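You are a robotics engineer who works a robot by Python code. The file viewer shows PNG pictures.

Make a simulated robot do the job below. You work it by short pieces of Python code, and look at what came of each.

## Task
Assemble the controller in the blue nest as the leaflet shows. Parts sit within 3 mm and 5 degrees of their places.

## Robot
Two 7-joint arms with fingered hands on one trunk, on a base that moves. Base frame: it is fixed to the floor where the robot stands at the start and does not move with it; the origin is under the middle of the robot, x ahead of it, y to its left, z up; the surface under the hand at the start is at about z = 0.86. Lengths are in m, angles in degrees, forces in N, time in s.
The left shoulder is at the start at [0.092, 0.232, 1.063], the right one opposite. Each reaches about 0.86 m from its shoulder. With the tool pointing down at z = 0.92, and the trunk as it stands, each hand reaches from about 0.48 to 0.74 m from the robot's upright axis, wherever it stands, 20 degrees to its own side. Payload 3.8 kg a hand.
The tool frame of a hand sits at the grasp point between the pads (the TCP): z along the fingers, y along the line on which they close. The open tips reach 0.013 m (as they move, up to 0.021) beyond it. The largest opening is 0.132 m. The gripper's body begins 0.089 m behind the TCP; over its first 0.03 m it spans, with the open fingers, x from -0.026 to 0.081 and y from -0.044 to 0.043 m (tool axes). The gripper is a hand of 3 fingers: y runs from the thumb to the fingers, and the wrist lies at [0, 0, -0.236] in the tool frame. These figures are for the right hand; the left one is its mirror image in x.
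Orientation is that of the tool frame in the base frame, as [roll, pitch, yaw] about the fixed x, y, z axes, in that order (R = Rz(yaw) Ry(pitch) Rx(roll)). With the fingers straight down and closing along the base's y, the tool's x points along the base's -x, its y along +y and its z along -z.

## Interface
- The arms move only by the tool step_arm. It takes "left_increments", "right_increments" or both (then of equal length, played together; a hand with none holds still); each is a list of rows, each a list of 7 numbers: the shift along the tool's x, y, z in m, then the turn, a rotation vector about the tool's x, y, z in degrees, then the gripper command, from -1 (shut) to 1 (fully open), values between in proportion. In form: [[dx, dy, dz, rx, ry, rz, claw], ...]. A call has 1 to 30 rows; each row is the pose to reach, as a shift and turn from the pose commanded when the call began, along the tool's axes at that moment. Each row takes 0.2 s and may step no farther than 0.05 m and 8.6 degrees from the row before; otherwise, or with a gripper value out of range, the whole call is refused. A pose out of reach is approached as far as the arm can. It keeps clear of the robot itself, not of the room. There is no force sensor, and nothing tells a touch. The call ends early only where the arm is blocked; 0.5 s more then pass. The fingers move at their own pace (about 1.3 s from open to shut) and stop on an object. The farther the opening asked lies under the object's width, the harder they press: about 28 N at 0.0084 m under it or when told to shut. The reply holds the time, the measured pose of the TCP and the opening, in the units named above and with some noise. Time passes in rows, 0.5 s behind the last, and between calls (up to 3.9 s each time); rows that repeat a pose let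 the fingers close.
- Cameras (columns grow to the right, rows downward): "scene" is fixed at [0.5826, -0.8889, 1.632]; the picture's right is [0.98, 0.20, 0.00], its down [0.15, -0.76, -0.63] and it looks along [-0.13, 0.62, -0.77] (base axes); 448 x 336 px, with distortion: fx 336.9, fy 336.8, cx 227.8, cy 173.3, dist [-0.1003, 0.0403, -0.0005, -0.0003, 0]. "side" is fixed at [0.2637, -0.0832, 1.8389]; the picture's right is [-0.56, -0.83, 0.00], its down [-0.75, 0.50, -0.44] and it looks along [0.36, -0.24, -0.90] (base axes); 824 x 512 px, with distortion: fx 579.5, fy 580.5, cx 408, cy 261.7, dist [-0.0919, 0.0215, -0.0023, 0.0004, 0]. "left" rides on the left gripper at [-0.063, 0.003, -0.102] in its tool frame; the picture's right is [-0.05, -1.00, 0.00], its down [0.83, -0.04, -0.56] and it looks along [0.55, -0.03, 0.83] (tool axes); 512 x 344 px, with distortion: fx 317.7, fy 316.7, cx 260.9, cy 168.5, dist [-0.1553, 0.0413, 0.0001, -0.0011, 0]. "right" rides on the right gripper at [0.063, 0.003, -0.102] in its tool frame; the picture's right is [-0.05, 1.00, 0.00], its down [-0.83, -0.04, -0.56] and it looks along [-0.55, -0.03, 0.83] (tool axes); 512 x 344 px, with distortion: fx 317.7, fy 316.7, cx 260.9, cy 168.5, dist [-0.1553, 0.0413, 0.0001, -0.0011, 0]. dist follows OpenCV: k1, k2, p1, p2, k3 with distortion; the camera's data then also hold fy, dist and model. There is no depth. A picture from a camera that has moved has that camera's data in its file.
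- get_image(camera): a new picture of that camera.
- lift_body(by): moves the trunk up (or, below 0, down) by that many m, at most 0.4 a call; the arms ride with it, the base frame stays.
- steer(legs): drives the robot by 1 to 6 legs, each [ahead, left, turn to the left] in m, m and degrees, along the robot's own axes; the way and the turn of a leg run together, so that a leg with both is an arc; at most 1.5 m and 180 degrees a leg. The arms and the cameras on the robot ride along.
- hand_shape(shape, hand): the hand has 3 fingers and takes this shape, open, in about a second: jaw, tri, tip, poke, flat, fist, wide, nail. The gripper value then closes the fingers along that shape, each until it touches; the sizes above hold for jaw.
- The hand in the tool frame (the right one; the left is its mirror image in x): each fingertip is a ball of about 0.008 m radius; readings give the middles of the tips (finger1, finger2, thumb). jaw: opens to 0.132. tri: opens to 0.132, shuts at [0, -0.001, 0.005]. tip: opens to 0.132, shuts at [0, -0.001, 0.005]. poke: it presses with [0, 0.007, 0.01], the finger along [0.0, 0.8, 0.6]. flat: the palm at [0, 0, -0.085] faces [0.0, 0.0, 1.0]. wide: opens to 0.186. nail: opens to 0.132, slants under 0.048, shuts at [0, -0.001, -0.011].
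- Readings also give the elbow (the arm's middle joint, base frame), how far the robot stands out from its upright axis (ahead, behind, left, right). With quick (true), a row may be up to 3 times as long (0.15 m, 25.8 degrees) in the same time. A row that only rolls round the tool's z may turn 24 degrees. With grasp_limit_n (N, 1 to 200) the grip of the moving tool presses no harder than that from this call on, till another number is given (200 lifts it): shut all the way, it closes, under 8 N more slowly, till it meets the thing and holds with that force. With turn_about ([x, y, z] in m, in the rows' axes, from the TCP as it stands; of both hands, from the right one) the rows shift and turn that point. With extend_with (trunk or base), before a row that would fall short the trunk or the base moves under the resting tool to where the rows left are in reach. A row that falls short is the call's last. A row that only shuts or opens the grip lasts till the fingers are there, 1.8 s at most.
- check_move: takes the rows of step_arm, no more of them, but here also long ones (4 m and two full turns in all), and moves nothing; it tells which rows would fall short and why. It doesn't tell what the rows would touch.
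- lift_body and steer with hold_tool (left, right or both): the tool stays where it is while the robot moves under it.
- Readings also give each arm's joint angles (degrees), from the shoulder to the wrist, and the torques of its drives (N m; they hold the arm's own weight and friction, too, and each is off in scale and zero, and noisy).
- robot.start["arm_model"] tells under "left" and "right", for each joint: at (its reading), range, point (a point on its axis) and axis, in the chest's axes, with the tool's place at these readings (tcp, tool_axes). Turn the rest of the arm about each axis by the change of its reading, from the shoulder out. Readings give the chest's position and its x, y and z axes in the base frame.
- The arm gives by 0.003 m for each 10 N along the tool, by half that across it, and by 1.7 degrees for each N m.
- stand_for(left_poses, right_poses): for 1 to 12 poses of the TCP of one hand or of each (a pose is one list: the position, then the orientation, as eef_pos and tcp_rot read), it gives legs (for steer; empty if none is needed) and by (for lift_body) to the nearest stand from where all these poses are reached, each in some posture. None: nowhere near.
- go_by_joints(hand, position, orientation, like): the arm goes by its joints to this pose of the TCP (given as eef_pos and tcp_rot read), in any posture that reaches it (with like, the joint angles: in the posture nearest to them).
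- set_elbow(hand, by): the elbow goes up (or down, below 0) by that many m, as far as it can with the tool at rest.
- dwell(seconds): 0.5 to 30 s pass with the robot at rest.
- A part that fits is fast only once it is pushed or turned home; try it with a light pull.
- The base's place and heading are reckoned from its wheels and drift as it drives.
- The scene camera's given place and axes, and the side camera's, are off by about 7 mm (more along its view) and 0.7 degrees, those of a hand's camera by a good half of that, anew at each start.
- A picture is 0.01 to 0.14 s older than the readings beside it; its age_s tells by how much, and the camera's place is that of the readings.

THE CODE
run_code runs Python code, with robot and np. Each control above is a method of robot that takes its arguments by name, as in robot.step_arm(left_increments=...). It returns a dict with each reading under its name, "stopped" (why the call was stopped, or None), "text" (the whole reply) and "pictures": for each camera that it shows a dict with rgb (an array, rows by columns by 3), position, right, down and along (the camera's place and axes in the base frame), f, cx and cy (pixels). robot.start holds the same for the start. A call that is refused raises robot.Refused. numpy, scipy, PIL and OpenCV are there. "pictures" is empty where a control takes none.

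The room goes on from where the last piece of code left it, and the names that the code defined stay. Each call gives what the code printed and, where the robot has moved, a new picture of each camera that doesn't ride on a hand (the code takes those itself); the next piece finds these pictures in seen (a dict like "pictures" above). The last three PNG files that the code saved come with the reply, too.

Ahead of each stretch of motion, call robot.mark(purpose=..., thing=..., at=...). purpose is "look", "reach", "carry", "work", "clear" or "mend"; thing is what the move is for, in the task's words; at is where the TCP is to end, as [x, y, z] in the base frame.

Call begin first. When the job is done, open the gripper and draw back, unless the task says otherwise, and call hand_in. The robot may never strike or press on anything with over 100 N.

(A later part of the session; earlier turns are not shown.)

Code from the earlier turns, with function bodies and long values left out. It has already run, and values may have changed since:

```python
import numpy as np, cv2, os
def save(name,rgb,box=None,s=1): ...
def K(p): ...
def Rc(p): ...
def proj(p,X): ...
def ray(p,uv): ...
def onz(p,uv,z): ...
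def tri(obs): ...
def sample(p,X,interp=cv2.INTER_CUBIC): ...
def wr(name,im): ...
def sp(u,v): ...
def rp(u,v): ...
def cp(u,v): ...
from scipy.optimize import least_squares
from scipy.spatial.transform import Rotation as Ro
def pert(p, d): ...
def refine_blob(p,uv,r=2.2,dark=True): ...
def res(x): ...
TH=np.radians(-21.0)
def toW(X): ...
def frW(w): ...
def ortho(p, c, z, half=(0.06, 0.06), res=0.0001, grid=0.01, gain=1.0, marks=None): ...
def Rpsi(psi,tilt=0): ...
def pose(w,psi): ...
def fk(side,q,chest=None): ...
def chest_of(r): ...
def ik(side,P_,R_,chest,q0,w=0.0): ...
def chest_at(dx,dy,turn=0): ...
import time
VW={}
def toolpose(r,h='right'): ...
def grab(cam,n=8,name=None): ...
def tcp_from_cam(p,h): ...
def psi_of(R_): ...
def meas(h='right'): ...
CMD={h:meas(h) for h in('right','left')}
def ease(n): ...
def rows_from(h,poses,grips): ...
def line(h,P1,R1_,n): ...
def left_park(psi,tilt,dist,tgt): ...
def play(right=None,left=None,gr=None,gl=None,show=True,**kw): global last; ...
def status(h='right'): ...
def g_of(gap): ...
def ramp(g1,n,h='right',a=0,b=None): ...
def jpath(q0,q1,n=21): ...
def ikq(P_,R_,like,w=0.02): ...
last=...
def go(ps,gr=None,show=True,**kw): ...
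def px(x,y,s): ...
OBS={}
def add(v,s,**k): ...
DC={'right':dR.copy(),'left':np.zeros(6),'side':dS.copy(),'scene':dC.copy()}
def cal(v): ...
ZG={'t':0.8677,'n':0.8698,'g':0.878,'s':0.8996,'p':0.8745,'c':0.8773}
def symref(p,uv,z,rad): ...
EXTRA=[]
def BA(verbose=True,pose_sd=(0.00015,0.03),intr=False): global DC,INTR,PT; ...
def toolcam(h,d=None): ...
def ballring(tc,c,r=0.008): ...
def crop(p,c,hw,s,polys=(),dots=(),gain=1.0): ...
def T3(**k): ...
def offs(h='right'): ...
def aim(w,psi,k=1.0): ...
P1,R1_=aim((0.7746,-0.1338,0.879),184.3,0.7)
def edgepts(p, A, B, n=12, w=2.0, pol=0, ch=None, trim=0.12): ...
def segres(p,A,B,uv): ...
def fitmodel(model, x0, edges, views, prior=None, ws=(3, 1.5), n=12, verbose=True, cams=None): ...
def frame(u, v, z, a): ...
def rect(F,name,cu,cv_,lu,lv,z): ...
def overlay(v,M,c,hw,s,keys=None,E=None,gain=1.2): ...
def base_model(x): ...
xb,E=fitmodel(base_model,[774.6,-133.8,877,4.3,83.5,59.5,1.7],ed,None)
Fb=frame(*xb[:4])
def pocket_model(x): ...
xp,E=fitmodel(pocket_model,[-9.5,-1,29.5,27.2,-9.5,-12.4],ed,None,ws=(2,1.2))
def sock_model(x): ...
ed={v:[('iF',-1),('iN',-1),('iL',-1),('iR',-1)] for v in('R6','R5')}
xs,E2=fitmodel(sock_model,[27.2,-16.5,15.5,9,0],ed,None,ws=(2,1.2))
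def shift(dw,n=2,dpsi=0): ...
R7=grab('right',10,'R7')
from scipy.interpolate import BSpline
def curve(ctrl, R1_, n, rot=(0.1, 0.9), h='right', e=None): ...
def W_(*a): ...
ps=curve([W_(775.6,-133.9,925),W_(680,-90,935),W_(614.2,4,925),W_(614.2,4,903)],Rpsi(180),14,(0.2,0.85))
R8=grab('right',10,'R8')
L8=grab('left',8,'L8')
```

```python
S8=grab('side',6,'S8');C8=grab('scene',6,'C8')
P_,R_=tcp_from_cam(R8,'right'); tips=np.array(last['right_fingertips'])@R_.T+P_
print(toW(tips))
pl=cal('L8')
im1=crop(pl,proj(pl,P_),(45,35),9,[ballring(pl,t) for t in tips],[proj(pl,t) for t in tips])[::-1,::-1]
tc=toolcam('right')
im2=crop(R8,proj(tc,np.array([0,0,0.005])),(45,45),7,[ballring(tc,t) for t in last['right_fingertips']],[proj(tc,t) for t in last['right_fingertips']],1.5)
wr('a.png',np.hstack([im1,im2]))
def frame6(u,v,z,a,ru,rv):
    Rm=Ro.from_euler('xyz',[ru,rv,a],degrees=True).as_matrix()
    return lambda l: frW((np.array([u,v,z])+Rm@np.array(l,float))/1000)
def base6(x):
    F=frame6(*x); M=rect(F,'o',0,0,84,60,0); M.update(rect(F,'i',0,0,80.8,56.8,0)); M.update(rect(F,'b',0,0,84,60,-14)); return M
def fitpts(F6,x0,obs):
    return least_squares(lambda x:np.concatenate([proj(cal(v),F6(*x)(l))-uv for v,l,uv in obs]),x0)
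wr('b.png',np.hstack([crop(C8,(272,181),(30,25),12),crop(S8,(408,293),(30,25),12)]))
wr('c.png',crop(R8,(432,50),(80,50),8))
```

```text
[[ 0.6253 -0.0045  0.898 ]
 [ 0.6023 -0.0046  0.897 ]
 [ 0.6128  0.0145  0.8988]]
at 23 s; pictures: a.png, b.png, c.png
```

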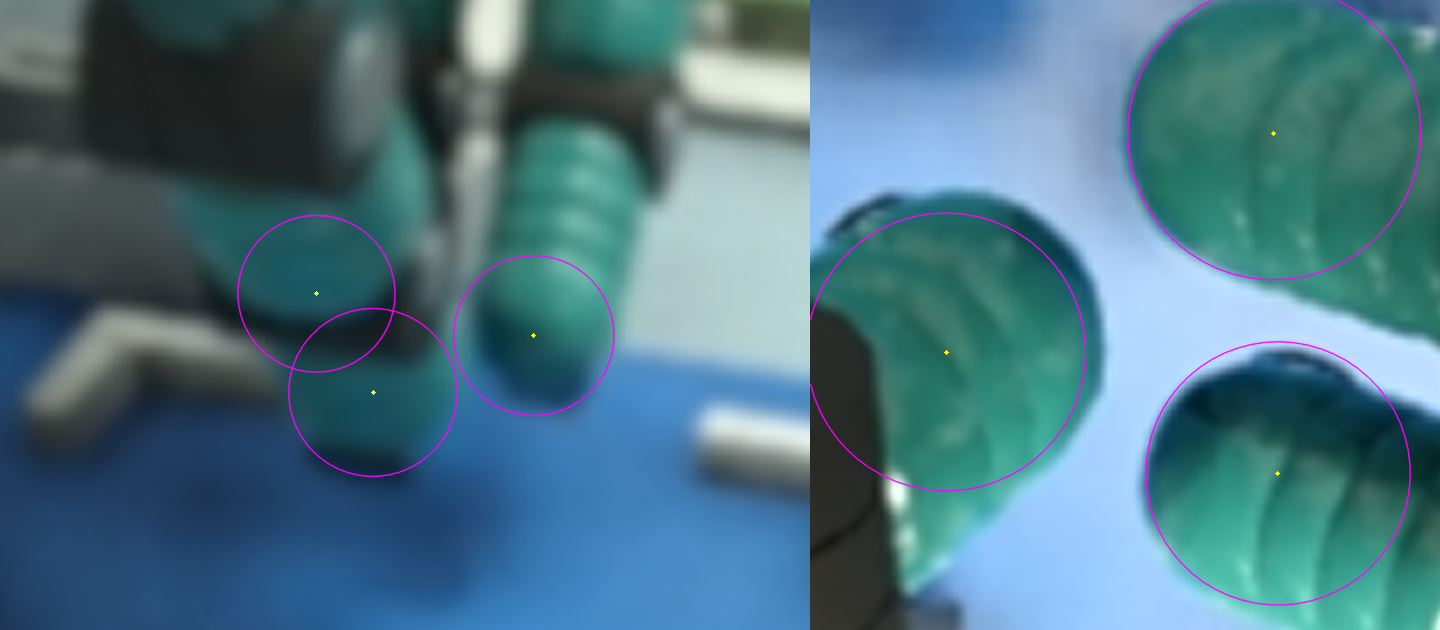

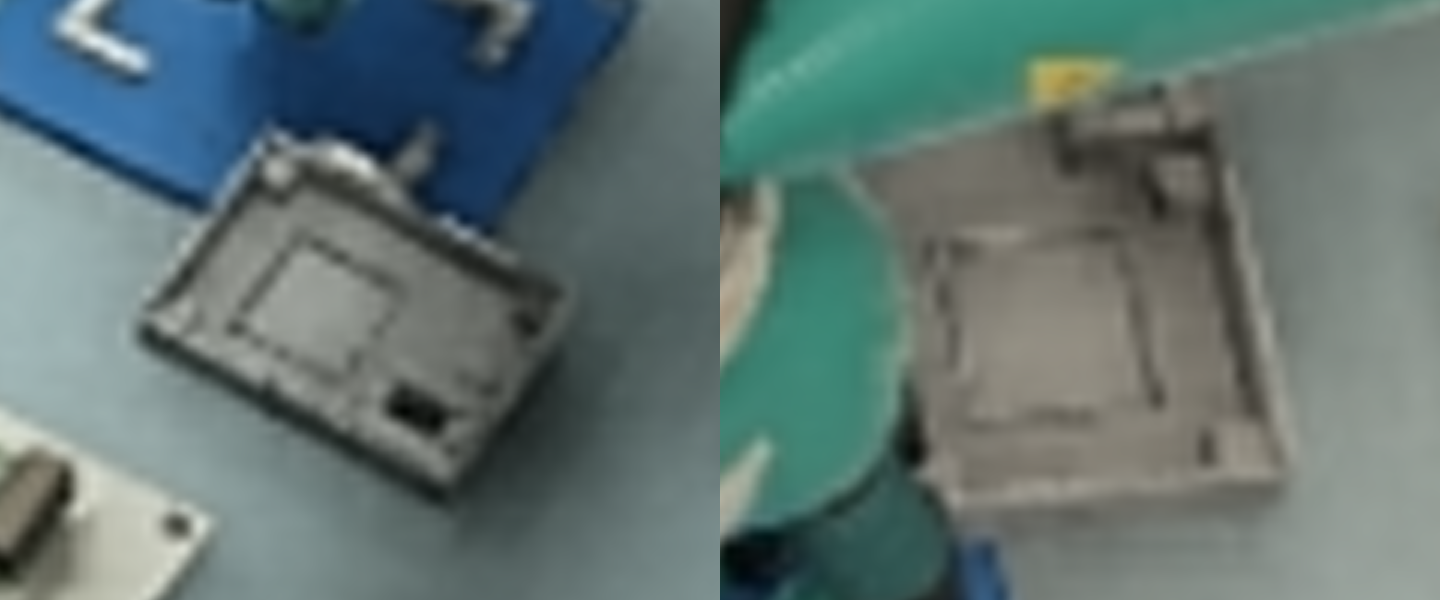

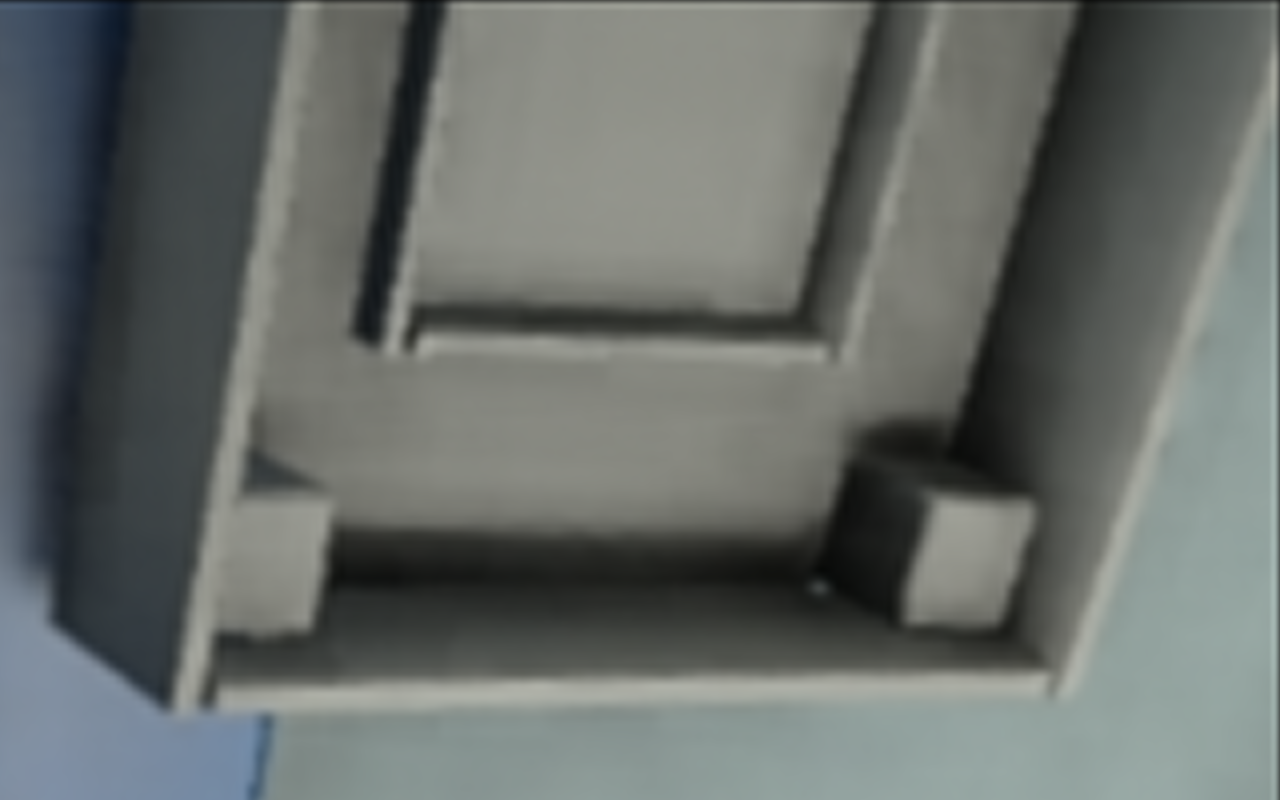

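```python
def cpx(x,y,c,hw,s): return np.array([int(c[0]-hw[0])+(x+.5)/s-.5,int(c[1]-hw[1])+(y+.5)/s-.5])
o=[('R8',(-42,30,0),cpx(172,712,(432,50),(80,50),8)),('R8',(-42,-30,0),cpx(1075,698,(432,50),(80,50),8))]
for l,xy in [((-42,30,0),(275,128)),((42,30,0),(578,290)),((42,-30,0),(447,490)),((-42,-30,0),(140,315))]: o.append(('C8',l,cpx(*xy,(272,181),(30,25),12)))
o.append(('S8',(-42,-30,0),cpx(1285-720,482,(408,293),(30,25),12)))
s=fitpts(frame6,[672,-72,881,-3,6,0],o); print(s.x,s.fun.round(1))
def base7(x):
    F=frame6(*x[:6]); M=rect(F,'o',0,0,84,60,0); M.update(rect(F,'i',0,0,80.8,56.8,0)); M.update(rect(F,'b',0,0,84,60,-x[6])); return M
ed={'R8':[('oL',1),('iR',-1),('iN',-1),('oN',1),('bL',0)],'L8':[('oL',1)],'S8':[('iR',-1)],'C8':[('oR',1),('iL',-1)]}
xt,E=fitmodel(base7,np.r_[s.x,15],ed,None,prior=[1,1,1,1,2,2,3],ws=(2.5,1.5),n=24); print(xt)
wr('a.png',np.hstack([overlay('R8',base7(xt),(432,50),(80,50),6,E=E),overlay('L8',base7(xt),frame6(*xt[:6])((0,0,0)),(45,37.5),8,E=E)[::-1,::-1]]))
F=frame6(*xt[:6])
for l in [(42,30),(42,-30),(-42,-30),(-42,30)]: print(toW(F((*l,-xt[6])))*1000)
wr('b.png',ortho(cal('R8'),(0.635,0.004),0.8757,(0.035,0.065),0.0001,0.01,1.3))
```

```text
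[671.2821 -73.92   881.5799  -3.04    10.0231   0.9329] [ 0.1  0.  -0.4  0.2 -0.   0.3  0.   0.3  0.1 -0.3  0.1  0.   0.6 -1.4]
R8.oL n9 -0.05±0.07  R8.iR n8 -0.08±0.04  R8.iN n24 -0.10±0.15  R8.oN n24 +0.12±0.18  R8.bL n5 -0.00±0.05  L8.oL n8 +0.06±0.15  S8.iR n21 +0.09±0.29  C8.oR n24 -0.07±0.10  C8.iL n24 -0.00±0.44
[670.8937 -74.0435 881.1008  -2.4946   9.2892   0.1616  15.2553]
[714.2208 -43.8317 870.7697]
[ 711.6162 -102.9875  861.0847]
[627.6962 -99.3314 861.3216]
[630.3007 -40.1755 871.0066]
at 23 s; pictures: a.png, b.png
```

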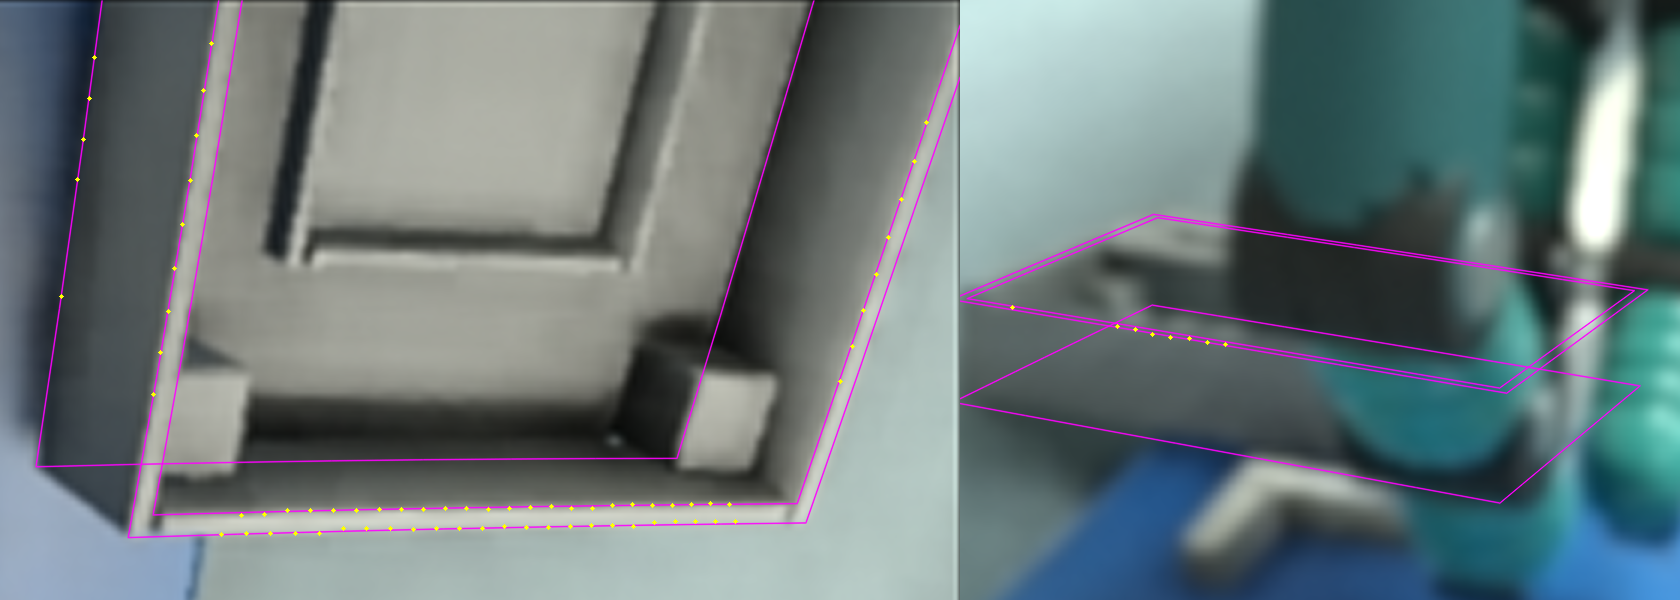

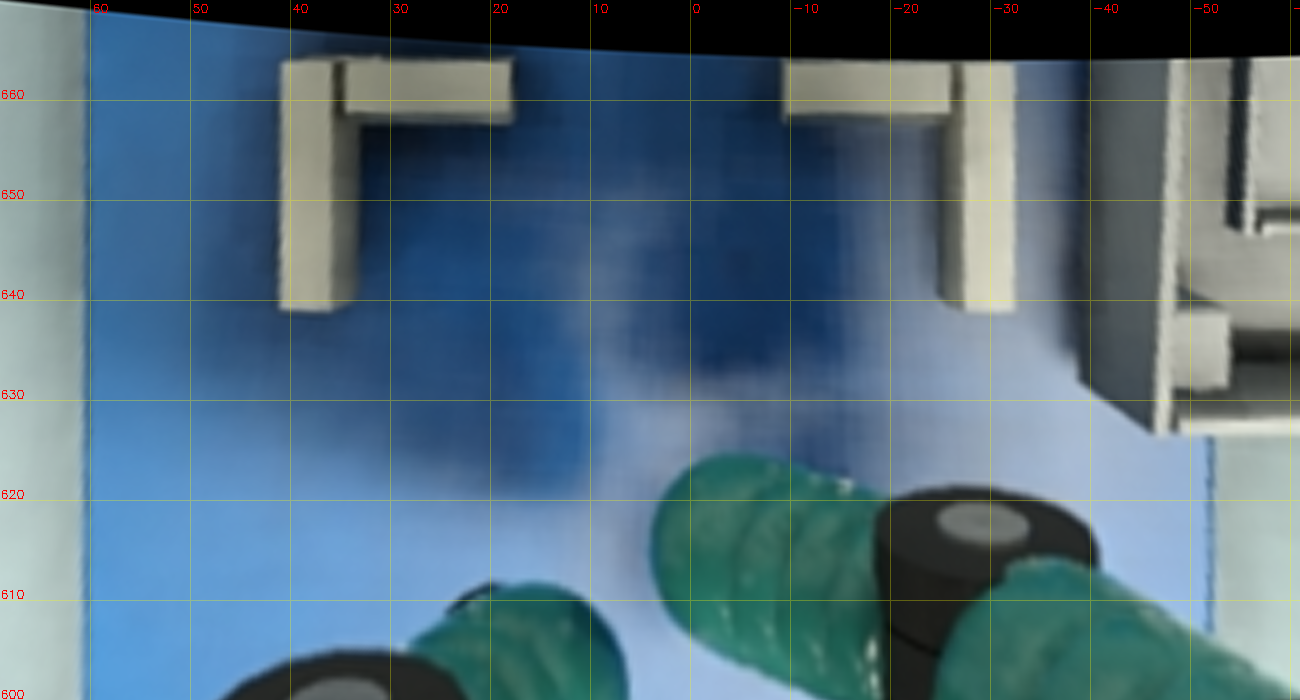

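```python
RW=Ro.from_euler('z',TH).as_matrix()
def Rof(x): return RW@Ro.from_euler('xyz',[x[4],x[5],x[3]],degrees=True).as_matrix()
F=frame6(*xt[:6]); Rg=Rof(xt)@np.diag([1.,-1,-1])
robot.mark(purpose='mend',thing='controller base',at=[float(a) for a in F((2.5,0,-1.3))])
ps=curve([W_(625,-10,925),F((2.5,0,45)),F((2.5,0,17))],Rg,9,(0.1,0.8))
go(ps,gr=ramp(g_of(0.074),9,b=5),grasp_limit_n=10)
R9=grab('right',10,'R9'); L9=grab('left',8,'L9')
ed={'R9':[('oF',1),('oR',1),('iL',-1),('iR',-1),('iN',-1),('oL',1),('oN',1)]}
xt2,E=fitmodel(base6,xt[:6],ed,None,prior=[2,2,1,2,1,1],ws=(4,1.5),n=14); print(xt2)
wr('a.png',overlay('R9',base6(xt2),(256,125),(180,125),4,E=E))
```

```text
t 25.4 TCP W [672.5888 -77.3632 899.3381] psi 177.69 | meas-cmd mm [-0.7303 -0.4673  1.4674] rot [-0.19  0.1   0.18]
  read-cam [ 1.509  -0.0002 -1.6381] gap 0.0734 tips [[0.0127, 0.0454, 0.0049], [-0.0126, 0.0444, 0.0051], [-0.0002, -0.0459, 0.0035]]
  q [116.4, 69.6, -71.7, 110.4, -76.5, 83.6, -14.0] tau [12.72, 4.11, 5.49, 0.6, -0.02, -0.07, 0.18] chest [0.2074, -0.0734, 1.0503]
R9.oF n9 +0.02±0.13  R9.oR n13 +0.10±0.17  R9.iL n14 -0.09±0.08  R9.iR n14 -0.12±0.09  R9.iN n14 +0.05±0.10  R9.oL n14 +0.06±0.13  R9.oN n14 -0.03±0.08
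[670.4005 -74.4862 883.3385  -2.6555  10.0037   0.3496]
at 25 s; pictures: scene, side, a.png
```

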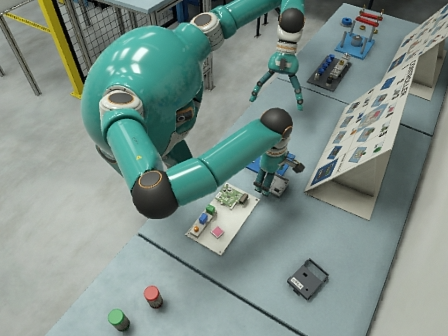

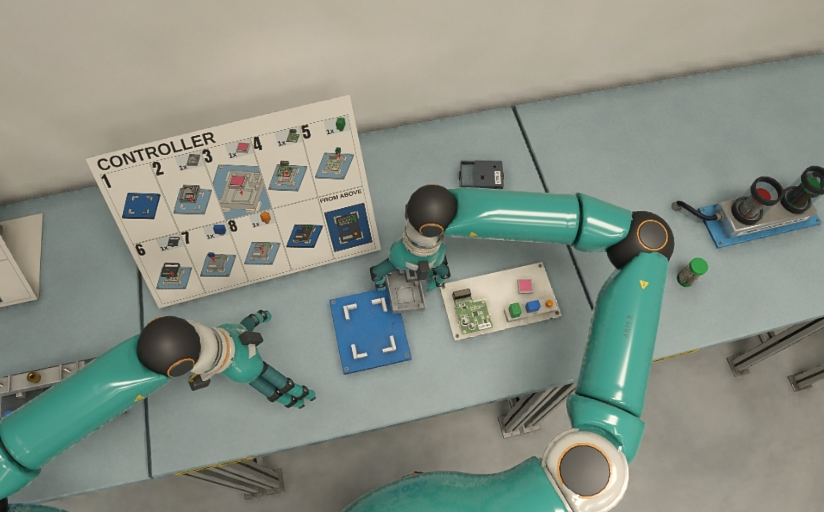

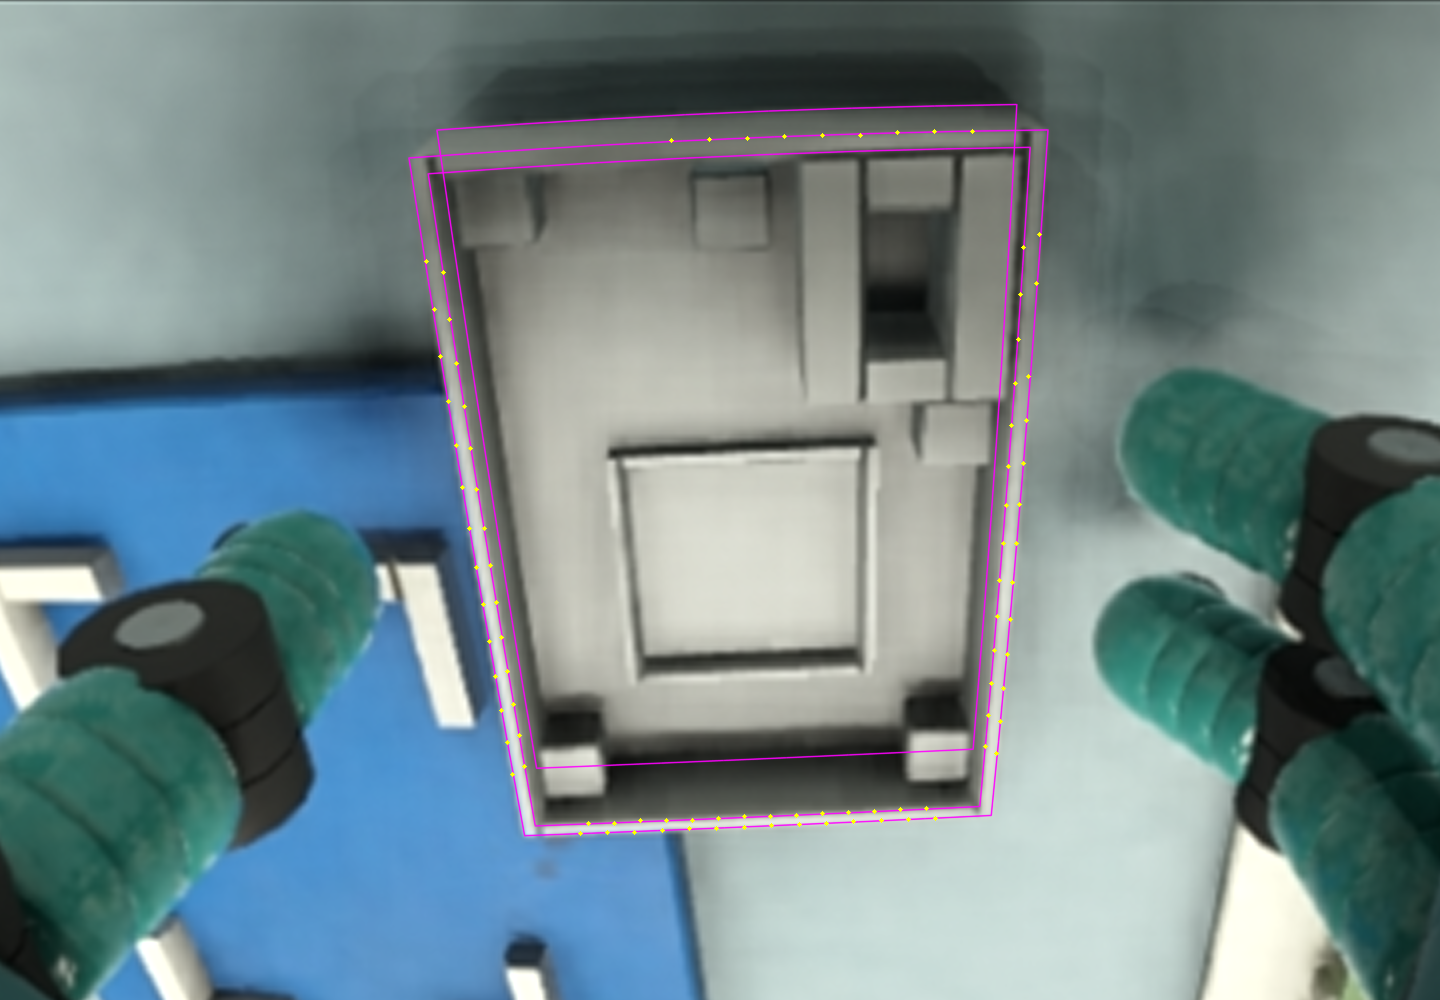

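```python
class Box:
    def __init__(s,F,c,d,name,use='all'):
        s.o=F(c); s.A=np.array([F(np.array(c)+e)-s.o for e in np.eye(3)])*1000; s.h=np.array(d)/2000; s.name=name; s.use=use
    def pt(s,l): return s.o+(np.array(l)*s.h)@s.A
    def hit(s,o,X):
        a=s.A@(o-s.o); d=(X-o)@s.A.T; h=s.h-0.00015
        with np.errstate(divide='ignore',invalid='ignore'):
            t1=(-h-a)/d;t2=(h-a)/d
        tn=np.minimum(t1,t2).max(1);tf=np.maximum(t1,t2).min(1)
        return (tn<tf)&(tn<1)&(tf>0)
EDG=[]
for ax in range(3):
    o1,o2=[a for a in range(3) if a!=ax]
    for s1 in(-1,1):
        for s2 in(-1,1):
            a=np.zeros(3);a[o1]=s1;a[o2]=s2;b=a.copy();a[ax]=-1;b[ax]=1;EDG.append((a,b,(o1,s1),(o2,s2)))
def handmask(p):
    im=np.asarray(p['rgb'],np.float32); r,g,b=im[...,0],im[...,1],im[...,2]
    m=((g>1.32*r)&(g>0.92*b)&(b>0.7*g)&(b>1.15*r)).astype(np.uint8)
    m=cv2.morphologyEx(m,cv2.MORPH_OPEN,np.ones((3,3),np.uint8))
    n,lab,st,_=cv2.connectedComponentsWithStats(m); m=np.isin(lab,[i for i in range(1,n) if st[i,4]>250]).astype(np.uint8)
    m=cv2.morphologyEx(m,cv2.MORPH_CLOSE,cv2.getStructuringElement(cv2.MORPH_ELLIPSE,(41,41)))
    dark=(im.max(2)<70).astype(np.uint8)&cv2.dilate(m,np.ones((31,31),np.uint8))
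    return cv2.dilate(cv2.morphologyEx(m|dark,cv2.MORPH_CLOSE,np.ones((15,15),np.uint8)),np.ones((7,7),np.uint8))
from scipy.ndimage import map_coordinates,spline_filter
_pre={}
def prep(v):
    if v not in _pre:
        p=VW[v]; lin=np.asarray(p['rgb'],float)
        _pre[v]=([spline_filter(lin[...,c]) for c in range(3)],handmask(p) if p['cam'] in('left','right') else np.zeros(lin.shape[:2],np.uint8))
    return _pre[v]
def findedges(v,p,boxes,w=2.0,step=4,thr=10,sep=3.0,usemask=True,which=None):
    ch,mask=prep(v); Hh,Ww=mask.shape; cand=[]
    for bi,b in enumerate(boxes):
        loc=b.A@(p['position']-b.o)
        for ei,(a_,b_,f1,f2) in enumerate(EDG):
            v1=loc[f1[0]]*f1[1]>b.h[f1[0]]; v2=loc[f2[0]]*f2[1]>b.h[f2[0]]
            if not(v1 or v2): continue
            A,B=b.pt(a_),b.pt(b_)
            Y=(np.array([A,B])-p['position'])@Rc(p).T
            if Y[:,2].min()<0.02: continue
            L=np.linalg.norm(np.diff(proj(p,np.array([A,B])),axis=0)); 
            if not 7<L<1500: continue
            n=max(1,int((L-6)/step)); t=(3+(np.arange(n)+.5)*(L-6)/n)/L; X_=A+(B-A)*t[:,None]
            Y=(X_-p['position'])@Rc(p).T; ok=np.hypot(Y[:,0],Y[:,1])/Y[:,2]<1.15
            for o_ in boxes:
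                if o_ is not b: ok&=~o_.hit(p['position'],X_)
            uv=proj(p,X_); ok&=(uv[:,0]>4)&(uv[:,0]<Ww-5)&(uv[:,1]>4)&(uv[:,1]<Hh-5)
            for i in np.where(ok)[0]:
                if usemask and mask[int(uv[i,1]),int(uv[i,0])]: continue
                T_=proj(p,X_[i]+(B-A)*1e-3)-uv[i]; T_/=np.linalg.norm(T_)
                top=a_[2]==1 and b_[2]==1; vert=a_[2]!=b_[2]
                use={'all':True,'top':top,'topv':top or vert,'none':False}[b.use] if isinstance(b.use,str) else ei in b.use
                cand.append((bi,ei,uv[i],T_,use and (which is None or b.name in which)))
    if not cand: return []
    UV=np.array([c[2] for c in cand]);TT=np.array([c[3] for c in cand]);ID=np.array([c[0]*12+c[1] for c in cand]); out=[]
    s=np.arange(-w-.5,w+.51,0.1)
    for bi,ei,c,tt,use in cand:
        if not use: continue
        nn=np.array([-tt[1],tt[0]]); d=UV-c; dn=np.abs(d@nn)
        if ((ID!=bi*12+ei)&(np.abs(d@tt)<step*.7)&(dn<sep)&(dn>0.4)&(np.abs(TT@tt)>0.9)).any(): continue
        q=c+s[:,None,None]*nn+np.array([-1.2,0,1.2])[None,:,None]*tt
        pr=np.stack([map_coordinates(g,[q[...,1],q[...,0]],order=3,mode='nearest',prefilter=False).mean(1) for g in ch],-1)
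        dd=np.linalg.norm(pr[10:]-pr[:-10],axis=1)/np.sqrt(3); i=dd.argmax()
        if 0<i<len(dd)-1 and dd[i]>thr:
            o=0.5*(dd[i-1]-dd[i+1])/(dd[i-1]-2*dd[i]+dd[i+1]-1e-9); out.append((bi,ei,c+(s[i+5]+0.1*o)*nn))
    return out
EA=np.array([e[0] for e in EDG]);EB=np.array([e[1] for e in EDG])
def pack(E): return (np.array([e[0] for e in E],int),np.array([e[1] for e in E],int),np.array([e[2] for e in E]).reshape(-1,2))
def edgeres(p,boxes,pk):
    bi,ei,uv=pk
    if len(bi)==0: return np.zeros(0)
    O=np.array([b.o for b in boxes])[bi]-p['position'];AH=np.array([b.A*b.h[:,None] for b in boxes])[bi]
    A=O+np.einsum('ni,nij->nj',EA[ei],AH);B=O+np.einsum('ni,nij->nj',EB[ei],AH); n=np.cross(A,B);n/=np.linalg.norm(n,axis=1,keepdims=True)
    return (ray(p,uv)*n).sum(1)*p['f']
def drawboxes(v,p,boxes,E,c,hw,s,gain=1.2):
    polys=[]
    for b in boxes:
        loc=b.A@(p['position']-b.o)
        for a_,b_,f1,f2 in EDG:
            if loc[f1[0]]*f1[1]>b.h[f1[0]] or loc[f2[0]]*f2[1]>b.h[f2[0]]:
                X_=b.pt(a_)+(b.pt(b_)-b.pt(a_))*np.linspace(0,1,25)[:,None]; Y=(X_-p['position'])@Rc(p).T
                ok=(Y[:,2]>0.02)&(np.hypot(Y[:,0],Y[:,1])<1.2*Y[:,2])
                for o_ in boxes:
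                    if o_ is not b: ok&=~o_.hit(p['position'],X_)
                uv=proj(p,X_); polys+=[uv[i:i+2] for i in range(24) if ok[i] and ok[i+1]]
    return crop(VW[v],proj(p,c) if len(c)==3 else c,hw,s,polys,[e[2] for e in E],gain)
def static_boxes(m):
    Fn=frame(m['nu'],m['nv'],m['nz'],m['na']); B=[Box(Fn,(0,0,-(m['nz']-m['tz'])/2),(m['nl'],m['nw'],m['nz']-m['tz']),'nest','top')]
    iu,iv,t,h=m['biu'],m['biv'],m['bt'],m['bh']
    for su in(-1,1):
        for sv in(-1,1):
            B.append(Box(Fn,(su*(m['bgu']+iu+t)/2,sv*(iv+t/2),h/2),(iu+t-m['bgu'],t,h),'br','top'))
            B.append(Box(Fn,(su*(iu+t/2),sv*(m['bgv']+iv)/2,h/2),(t,iv-m['bgv'],h),'br','top'))
    Ft=frame(m['ru'],m['rv'],m['rz'],m['ra']); B.append(Box(Ft,(0,0,-(m['rz']-m['tz'])/2),(m['rl'],m['rw'],m['rz']-m['tz']),'tray','top'))
    return B
def base_boxes(F,m,use='top'):
    L,Wd,H_,t=m['L'],m['W'],m['H'],m['t']
    B=[Box(F,(0,s*(Wd-t)/2,-H_/2),(L,t,H_),'base',use) for s in(1,-1)]+[Box(F,(s*(L-t)/2,0,-H_/2),(t,Wd-2*t,H_),'base',use) for s in(1,-1)]
    B.append(Box(F,(0,0,-H_+1),(L-1,Wd-1,1.8),'floor','none')); return B
MD=dict(nu=613.7,nv=4.1,nz=870,na=-0.2,nl=138,nw=118,tz=862.5,biu=43.5,biv=31,bt=5.5,bh=5.5,bgu=24,bgv=13.5,ru=612.9,rv=-236,rz=867.3,ra=-0.2,rl=110,rw=200,L=84,W=60,H=14.5,t=1.6)
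ims=[]
for v in ('R2','R5','R8','L2'):
    B=static_boxes(MD); p=cal(v); E=findedges(v,p,B,3); ims.append(drawboxes(v,p,B,E,(256,172),(256,172),1.6)); ims[-1][cv2.resize(prep(v)[1],ims[-1].shape[1::-1])>0]//=2
wr('a.png',np.vstack([np.hstack(ims[:2]),np.hstack(ims[2:])]))
```

```text
at 25 s; pictures: a.png
```

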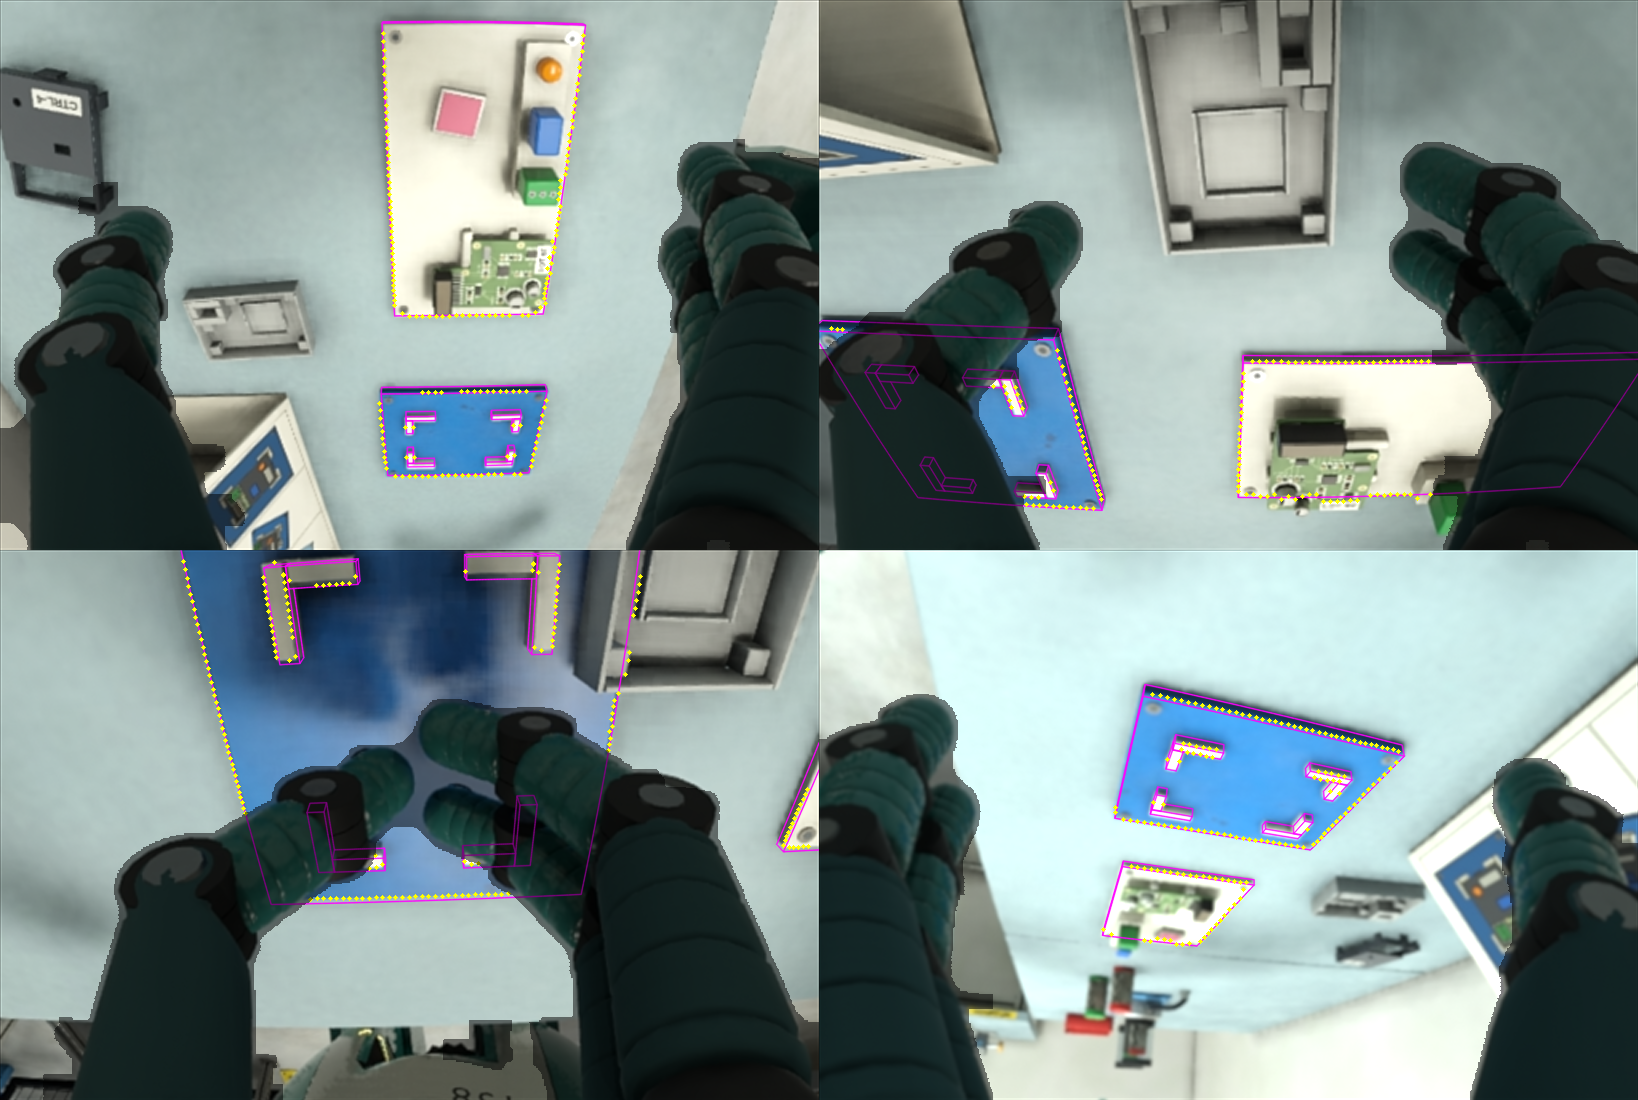

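```python
add('R6',3,tFL=(814,878),nFR=(357,830)); add('R8',3,tFL=(1511,532))
for v,k in [('R6','tFL'),('R6','nFR'),('R8','tFL')]:
    u2=symref(cal(v),OBS[(v,k)],ZG[k[0]],0.0045); print(u2-OBS[(v,k)])
    if np.linalg.norm(u2-OBS[(v,k)])<0.8: OBS[(v,k)]=u2
IN={c:np.zeros(4) for c in DC}; EV={}
def intr(p,a):
    q=dict(p); q['f']=p['f']*(1+a[0]); q['fy']=p['fy']*(1+a[0]); q['cx']=p['cx']+a[1]*1000; q['cy']=p['cy']+a[2]*1000; q['dist']=p['dist']+np.array([a[3],0,0,0,0]); return q
def cal(v,useev=False):
    p=VW[v] if isinstance(v,str) else v
    return intr(pert(p,DC[p['cam']]+(EV.get(v,0) if useev else 0)),IN[p['cam']])
F0=frame(0,0,0,0)
OCC=[Box(F0,(600,-178,880),(88,64,24),'o','none'),Box(F0,(579,-280,886),(26,92,36),'o','none')]
for i,k in enumerate(['u','v','z','a']): MD['A'+k]=xb[i]
for i,k in enumerate(['u','v','z','a','ru','rv']): MD['B'+k]=xt2[i]
def sceneA(m): return static_boxes(m)+base_boxes(frame(m['Au'],m['Av'],m['Az'],m['Aa']),m)+OCC
def sceneB(m): return static_boxes(m)+base_boxes(frame6(*[m['B'+k] for k in ['u','v','z','a','ru','rv']]),m)+OCC
SC={v:sceneA for v in ['R1','R2','R3','R4','R5','R6','L1','L2','S0','C0']}; SC.update({v:sceneB for v in ['R8','R9']})
def GBA(free,pose_sd=(0.0003,0.05),intr_sd=(0.01,0.003,0.003,0.01),ws=(2.5,1.5),verbose=True,store=True,sd_m=3.0):
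    global DC,IN,EV,PT,MD
    vs=sorted(set(SC)|{v for v,k in OBS}); hv=[v for v in vs if VW[v]['cam'] in('right','left')]; cn=list(DC); nm=sorted({k for v,k in OBS})
    idx={v:[i for i,k in enumerate(nm) if (v,k) in OBS] for v in vs}; uvs={v:np.array([OBS[(v,nm[i])] for i in idx[v]]) for v in vs}
    sg={'right':0.3,'left':0.45,'side':0.25,'scene':0.35}; m0=dict(MD)
    def un(x):
        d={c:x[10*i:10*i+6] for i,c in enumerate(cn)}; a={c:x[10*i+6:10*i+10] for i,c in enumerate(cn)}; o=40
        e={v:x[o+6*i:o+6*i+6] for i,v in enumerate(hv)}; o+=6*len(hv); X=x[o:o+3*len(nm)].reshape(-1,3); o+=3*len(nm)
        m=dict(MD); m.update({k:x[o+i]*1000 for i,k in enumerate(free)}); return d,a,e,X,m
    x=np.r_[np.concatenate([np.r_[DC[c],IN[c]] for c in cn]),np.concatenate([EV.get(v,np.zeros(6)) for v in hv]),np.concatenate([PT[k] for k in nm]),[MD[k]/1000 for k in free]]
    from functools import lru_cache
    for w in ws:
        d,a,e,X,m=un(x); PK={};WT={}
        for v in SC:
            c=VW[v]['cam']; PK[v]=pack(findedges(v,intr(pert(VW[v],d[c]+e.get(v,0)),a[c]),SC[v](m),w,step=6))
            ids=PK[v][0]*12+PK[v][1]; WT[v]=1/np.sqrt(np.maximum(1,np.array([(ids==i).sum() for i in ids])/3))
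        cache={};rc={}
        def f(x,rep=False):
            d,a,e,X,m=un(x); r=[]; key=tuple(m.values())
            for v in vs:
                c=VW[v]['cam']; kk=(v,key,(d[c]+e.get(v,0)).tobytes(),a[c].tobytes())
                p=intr(pert(VW[v],d[c]+e.get(v,0)),a[c])
                rr=(proj(p,X[idx[v]])-uvs[v]).ravel() if idx[v] else np.zeros(0); re=np.zeros(0)
                if v in SC:
                    if kk not in rc:
                        if (SC[v],key) not in cache: cache[(SC[v],key)]=SC[v](m)
                        rc[kk]=edgeres(p,cache[(SC[v],key)],PK[v])
                    re=rc[kk]; r.append(re*WT[v]/sg[c])
                r.append(rr/sg[c])
                if rep: print(v,'pts %.2f'%(np.sqrt((rr**2).mean()) if len(rr) else 0),'edges n%d med %.2f'%(len(re),np.median(np.abs(re)) if len(re) else 0),(e[v][:3]*1000).round(2) if v in e else '',np.degrees(e[v][3:]).round(2) if v in e else '')
            for c in cn:
                s=0.6 if c in('right','left') else 1
                r+=[d[c][:3]/(np.array([.004,.004,.008])*s),d[c][3:]/np.radians(0.5*s),a[c]/np.array(intr_sd)]
            for v in hv: r+=[e[v][:3]/pose_sd[0],e[v][3:]/np.radians(pose_sd[1])]
            for grp in (['tFL','tFR','tNR','tNL'],['nFL','nFR','nNR','nNL'],['g1','g2','g3','g4']):
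                z=X[[nm.index(k) for k in grp],2]; r.append((z-z.mean())/0.0001)
            r.append(np.array([(m[k]-m0[k])/sd_m for k in free]))
            for ex in EXTRA: r.append(ex(d,a,m))
            return np.concatenate(r)
        s=least_squares(f,x,x_scale=0.001,loss='soft_l1',f_scale=1.2,max_nfev=12); x=s.x
    d,a,e,X,m=un(x); sd=np.sqrt(np.diag(np.linalg.inv(s.jac.T@s.jac)))
    if verbose:
        print('cost',s.cost,len(s.fun)); f(x,True)
        for i,c in enumerate(cn): print(c,(d[c][:3]*1000).round(2),np.degrees(d[c][3:]).round(2),(a[c]*[100,1000,1000,1]).round(3),'sd',(sd[10*i:10*i+3]*1000).round(2),(sd[10*i+6:10*i+10]*[100,1000,1000,1]).round(3))
        print({k:round(float(m[k]),2) for k in free})
    if store: DC,IN,EV,MD=d,a,e,m; PT=dict(zip(nm,X))
t0=time.time()
GBA([k for k in MD if k not in('H','tz')]); print(time.time()-t0)
```

```text
[ 0.0042 -0.6935]
[-0.0827  0.7065]
[0.268  0.3026]
cost 1178.5586306982038 1466
C0 pts 0.19 edges n17 med 0.09  
L1 pts 0.65 edges n62 med 0.30 [-0.09 -0.05 -0.01] [ 0.01 -0.01 -0.02]
L2 pts 0.41 edges n112 med 0.23 [0.09 0.06 0.02] [-0.01  0.02  0.04]
R1 pts 0.29 edges n10 med 0.11 [ 0.12 -0.05  0.04] [-0.01  0.03 -0.03]
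R2 pts 0.29 edges n84 med 0.21 [-0.16 -0.27 -0.15] [ 0.04  0.01 -0.04]
R3 pts 0.36 edges n70 med 0.11 [-0.03  0.14  0.27] [-0.03 -0.07 -0.  ]
R4 pts 0.25 edges n38 med 0.12 [-0.03 -0.   -0.11] [ 0.01 -0.02  0.02]
R5 pts 0.37 edges n126 med 0.12 [ 0.14 -0.08 -0.7 ] [-0.02  0.03  0.05]
R6 pts 0.26 edges n188 med 0.13 [-0.08  0.03  1.16] [-0.02  0.02  0.01]
R8 pts 126.22 edges n129 med 0.24 [ 0.    0.84 -0.39] [-0.05  0.03 -0.06]
R9 pts 0.00 edges n239 med 0.11 [ 0.02 -0.13  0.28] [ 0.12 -0.07  0.03]
S0 pts 0.15 edges n72 med 0.13  
right [-1.16  1.66 -6.03] [-0.39  0.45 -0.08] [ 1.07   0.599 -2.374 -0.006] sd [0.49 0.8  1.13] [0.276 0.801 1.204 0.001]
left [-0.04  0.5   3.16] [-0.16  0.27  0.61] [ 0.083  0.28  -1.576 -0.   ] sd [0.91 1.05 2.22] [0.625 1.714 1.647 0.004]
side [-0.62  4.03  1.26] [-0.07  0.49  0.3 ] [-0.148  1.292 -1.426 -0.002] sd [3.11 3.24 6.32] [0.607 2.785 2.803 0.01 ]
scene [-0.63  4.92 -9.31] [-0.46  0.32  0.15] [-0.983 -1.582 -1.854 -0.001] sd [3.34 4.12 8.68] [0.969 2.428 2.686 0.01 ]
{'nu': 613.88, 'nv': 4.3, 'nz': 868.43, 'na': -0.13, 'nl': 139.22, 'nw': 119.74, 'biu': 43.86, 'biv': 31.98, 'bt': 5.38, 'bh': 6.51, 'bgu': 24.59, 'bgv': 13.9, 'ru': 613.08, 'rv': -236.05, 'rz': 866.58, 'ra': -0.31, 'rl': 109.72, 'rw': 199.32, 'L': 84.48, 'W': 60.04, 't': 1.5, 'Au': 775.25, 'Av': -133.71, 'Az': 877.03, 'Aa': 4.65, 'Bu': 671.28, 'Bv': -74.61, 'Bz': 882.96, 'Ba': -2.81, 'Bru': 11.82, 'Brv': 0.16}
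24.77341890335083
at 25 s; pictures: none, as the robot has not moved
```

```python
OBS[('R8','tNL')]=OBS.pop(('R8','tFL'))
VC={'R2':(W_(650,-310,1050),Rpsi(92)),'R4':(W_(670,-280,1000),Rpsi(160)),'R5':(W_(766,-134,922),Rpsi(183.5)),'R6':(P1,R1_),'R8':(W_(614.2,4,903),Rpsi(180)),'R9':CMD['right']}
GBA([k for k in MD if k not in('H','tz')],pose_sd=(0.001,0.15),ws=(1.5,))
def truetcp(v):
    p=pert(VW[v],EV[v]); return tcp_from_cam(p,VW[v]['cam'])
for v in VC:
    Pt,Rt=truetcp(v); Pm,Rm=tcp_from_cam(VW[v],'right'); Pr,Rr_=toolpose(VW[v]['read']); Pc,Rc_=VC[v]
    rot=lambda A:np.degrees(toW(Ro.from_matrix(A@Rc_.T).as_rotvec())).round(2)
    print(v,'fit-cmd',(toW(Pt-Pc)*1000).round(2),rot(Rt),'cam-cmd',(toW(Pm-Pc)*1000).round(2),rot(Rm),'read-cmd',(toW(Pr-Pc)*1000).round(2),rot(Rr_))
```

```text
cost 191.51492711640245 1435
C0 pts 0.19 edges n18 med 0.09  
L1 pts 0.55 edges n60 med 0.34 [ 0.06  0.17 -0.1 ] [-0.01 -0.   -0.04]
L2 pts 0.25 edges n113 med 0.20 [-0.11 -0.03  0.17] [-0.01  0.05  0.15]
R1 pts 0.12 edges n10 med 0.07 [ 0.18 -0.1   0.21] [-0.    0.09 -0.09]
R2 pts 0.27 edges n84 med 0.10 [-0.39 -0.11  0.06] [ 0.06  0.05 -0.04]
R3 pts 0.31 edges n69 med 0.09 [ 0.13  0.44 -0.03] [ 0.03 -0.09  0.02]
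R4 pts 0.25 edges n36 med 0.14 [-0.02  0.4   0.1 ] [ 0.08 -0.05  0.01]
R5 pts 0.36 edges n102 med 0.16 [ 0.1  -0.34 -1.03] [-0.08  0.05  0.1 ]
R6 pts 0.22 edges n184 med 0.10 [-0.05 -0.18  1.16] [-0.11  0.02  0.12]
R8 pts 0.35 edges n140 med 0.20 [-0.16  0.55 -0.73] [-0.19  0.05 -0.08]
R9 pts 0.00 edges n228 med 0.11 [ 0.01 -0.34  0.07] [ 0.08 -0.1  -0.04]
S0 pts 0.15 edges n72 med 0.11  
right [-1.06  1.74 -5.08] [-0.33  0.19 -0.09] [ 0.693 -0.819 -2.622  0.   ] sd [0.77 0.97 1.54] [0.415 0.868 1.413 0.002]
left [-0.33  0.86  1.73] [-0.09  0.21  0.56] [ 0.493 -0.28  -1.485  0.001] sd [1.23 1.3  2.49] [0.638 1.743 1.645 0.005]
side [-0.29  2.6   0.47] [-0.18  0.37  0.3 ] [-0.018  0.343 -1.239 -0.001] sd [3.11 3.2  6.34] [0.618 2.607 2.766 0.01 ]
scene [-0.75  4.83 -6.86] [-0.39  0.3   0.14] [-1.094 -1.682 -2.311 -0.   ] sd [3.37 4.1  8.14] [0.927 2.435 2.716 0.01 ]
{'nu': 613.68, 'nv': 4.34, 'nz': 868.26, 'na': -0.13, 'nl': 139.46, 'nw': 119.78, 'biu': 43.87, 'biv': 31.97, 'bt': 5.39, 'bh': 6.54, 'bgu': 24.62, 'bgv': 13.93, 'ru': 612.82, 'rv': -235.91, 'rz': 866.23, 'ra': -0.26, 'rl': 109.53, 'rw': 199.14, 'L': 84.03, 'W': 60.21, 't': 1.47, 'Au': 775.1, 'Av': -133.84, 'Az': 876.24, 'Aa': 4.5, 'Bu': 671.24, 'Bv': -74.54, 'Bz': 882.35, 'Ba': -2.73, 'Bru': 12.13, 'Brv': 0.52}
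R2 fit-cmd [-0.82  0.15  0.18] [-0.37  0.04 -0.04] cam-cmd [-1.1   0.32  0.36] [-0.31  0.02 -0.11] read-cmd [ 0.02 -0.69 -1.  ] [-0.5  -0.02 -0.  ]
R4 fit-cmd [-1.07  0.5   0.95] [-0.08 -0.15 -0.11] cam-cmd [-0.9   0.29  0.91] [-0.08 -0.06 -0.07] read-cmd [0.1  0.15 0.3 ] [-0.13 -0.06 -0.  ]
R5 fit-cmd [-0.78  0.83  0.1 ] [ 0.18  0.12 -0.16] cam-cmd [-1.5   1.05 -0.66] [ 0.28  0.04 -0.1 ] read-cmd [-0.02  0.32 -0.3 ] [0.1  0.01 0.  ]
R6 fit-cmd [-1.3   0.06  0.34] [-0.07 -0.02 -0.5 ] cam-cmd [-0.61  0.09  1.28] [ 0.02 -0.13 -0.41] read-cmd [-0.36 -0.5   0.34] [ 0.01 -0.19 -0.37]
R8 fit-cmd [-0.85 -0.12  0.92] [-0.03  0.37  0.31] cam-cmd [-0.47 -0.19 -0.2 ] [-0.04  0.19  0.21] read-cmd [-0.31 -0.14 -0.1 ] [0.1 0.1 0.3]
R9 fit-cmd [-0.33 -0.26  1.16] [-0.09  0.02  0.15] cam-cmd [-0.73 -0.47  1.47] [-0.19  0.1   0.18] read-cmd [ 0.78 -0.47 -0.17] [-0.19 -0.05  0.2 ]
at 25 s; pictures: none, as the robot has not moved
```

```python
C0_=W_(-0.85,0.2,0.6); MD['tz']=860.2; MD['H']=16; MD['L']=84; MD['W']=60; MD['t']=1.6
def snap(name,cam='right',n=10,wc=0.7):
    q=grab(cam,n,name); _pre.pop(name,None)
    if cam=='right':
        q['cmd']=CMD['right']; Pm,Rm=tcp_from_cam(q,'right'); dP=wc*(CMD['right'][0]+C0_-Pm); EV[name]=np.r_[Rc(q)@dP,0,0,0]
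    return q
def cam_(v): return cal(v,True)
def tcp_(v): return tcp_from_cam(pert(VW[v],EV.get(v,np.zeros(6))),VW[v]['cam'])
def fitb(mk,x0,prior,views,ws=(2.5,1.5),which=None,loc=(),locsd=(0.0005,0.1),verbose=True,step=4,usemask=True,thr=10,sep=3.0):
    # mk(x)->boxes ; views in loc get their own pose correction
    x0=np.array(x0,float); nx=len(x0); e0={v:EV.get(v,np.zeros(6)).copy() for v in views}
    x=np.r_[x0,np.zeros(6*len(loc))]; sc=np.r_[[0.001]*3,[np.radians(1)]*3]
    def cams(x): return {v:intr(pert(VW[v],DC[VW[v]['cam']]+e0[v]+(x[nx+6*loc.index(v):][:6]*sc if v in loc else 0)),IN[VW[v]['cam']]) for v in views}
    for w in ws:
        cs=cams(x); B=mk(x[:nx]); E={v:findedges(v,cs[v],B,w,step=step,which=which,usemask=usemask,thr=thr,sep=sep) for v in views}; PK={v:pack(E[v]) for v in views}; WT={}
        for v in views:
            ids=PK[v][0]*12+PK[v][1]; WT[v]=1/np.sqrt(np.maximum(1,np.array([(ids==i).sum() for i in ids])/3))
        def f(x):
            cs=cams(x);B=mk(x[:nx]); r=[edgeres(cs[v],B,PK[v])*WT[v]/(0.3 if VW[v]['cam']!='left' else 0.45) for v in views]
            r.append((x[:nx]-x0)/np.array(prior)); r.append(x[nx:]/np.tile(np.r_[[locsd[0]*1000]*3,[locsd[1]]*3],len(loc)))
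            return np.concatenate(r)
        s=least_squares(f,x,loss='soft_l1',f_scale=1.2,max_nfev=25); x=s.x
    cs=cams(x);B=mk(x[:nx]); sd=np.sqrt(np.diag(np.linalg.inv(s.jac.T@s.jac)))
    for v in loc: EV[v]=e0[v]+x[nx+6*loc.index(v):][:6]*sc
    if verbose:
        print('x',x[:nx].round(2),'sd',sd[:nx].round(2))
        for v in views:
            r=edgeres(cs[v],B,PK[v]); print('  ',v,len(r),'med %.2f'%(np.median(np.abs(r)) if len(r) else 0),x[nx+6*loc.index(v):][:6].round(2) if v in loc else '')
    return x[:nx],E,B
xt3,E,B=fitb(lambda x:base_boxes(frame6(*x),MD)+static_boxes(MD)+OCC,[671.2,-74.5,881.5,-2.7,10.3,0.3],[2,2,0.7,2,0.5,0.5],['R8','R9','L8','L9'],which=['base'])
def cmd_for(Pt,Rt,v):
    Pn,Rn=tcp_(v); Pc,Rc_=CMD['right']
    return Pc+(Pt-Pn), Rt@Rn.T@Rc_
F=frame6(*xt3); Rg=Rof(xt3)@np.diag([1.,-1,-1])
Pa,Ra=cmd_for(F((2.5,0,-0.3)),Rg,'R9'); Pb,Rb=cmd_for(F((2.5,0,-2.0)),Rg,'R9')
ps=line('right',Pa,Ra,3)+[(Pa,Ra),(Pb,Rb),(Pb,Rb)]
go(ps,gr=[g_of(a) for a in(0.072,0.070,0.069,0.064,0.060)]+[-1],grasp_limit_n=10)
snap('R10'); snap('L10','left'); save('a.png',VW['R10']['rgb'],None,3)
```

```text
x [671.31 -74.04 882.21  -2.55   9.12   0.69] sd [0.05 0.04 0.12 0.09 0.2  0.19]
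   R8 93 med 0.14 
   R9 186 med 0.26 
   L8 0 med 0.00 
   L9 4 med 0.25 
t 27.5 TCP W [674.8342 -73.6794 880.0718] psi 177.31 | meas-cmd mm [ 0.7155 -0.105   1.0277] rot [-0.23  0.02  0.01]
  read-cam [-0.4752  0.3795 -0.4718] gap 0.0558 tips [[0.0115, 0.0377, 0.0042], [-0.0117, 0.0374, 0.0043], [0.0002, -0.0357, 0.0037]]
  q [114.6, 68.5, -72.5, 110.3, -78.2, 82.1, -13.4] tau [11.6, 3.71, 5.45, 0.77, -0.02, -0.03, 0.11] chest [0.2074, -0.0734, 1.0503]
at 28 s; pictures: scene, side, a.png
```

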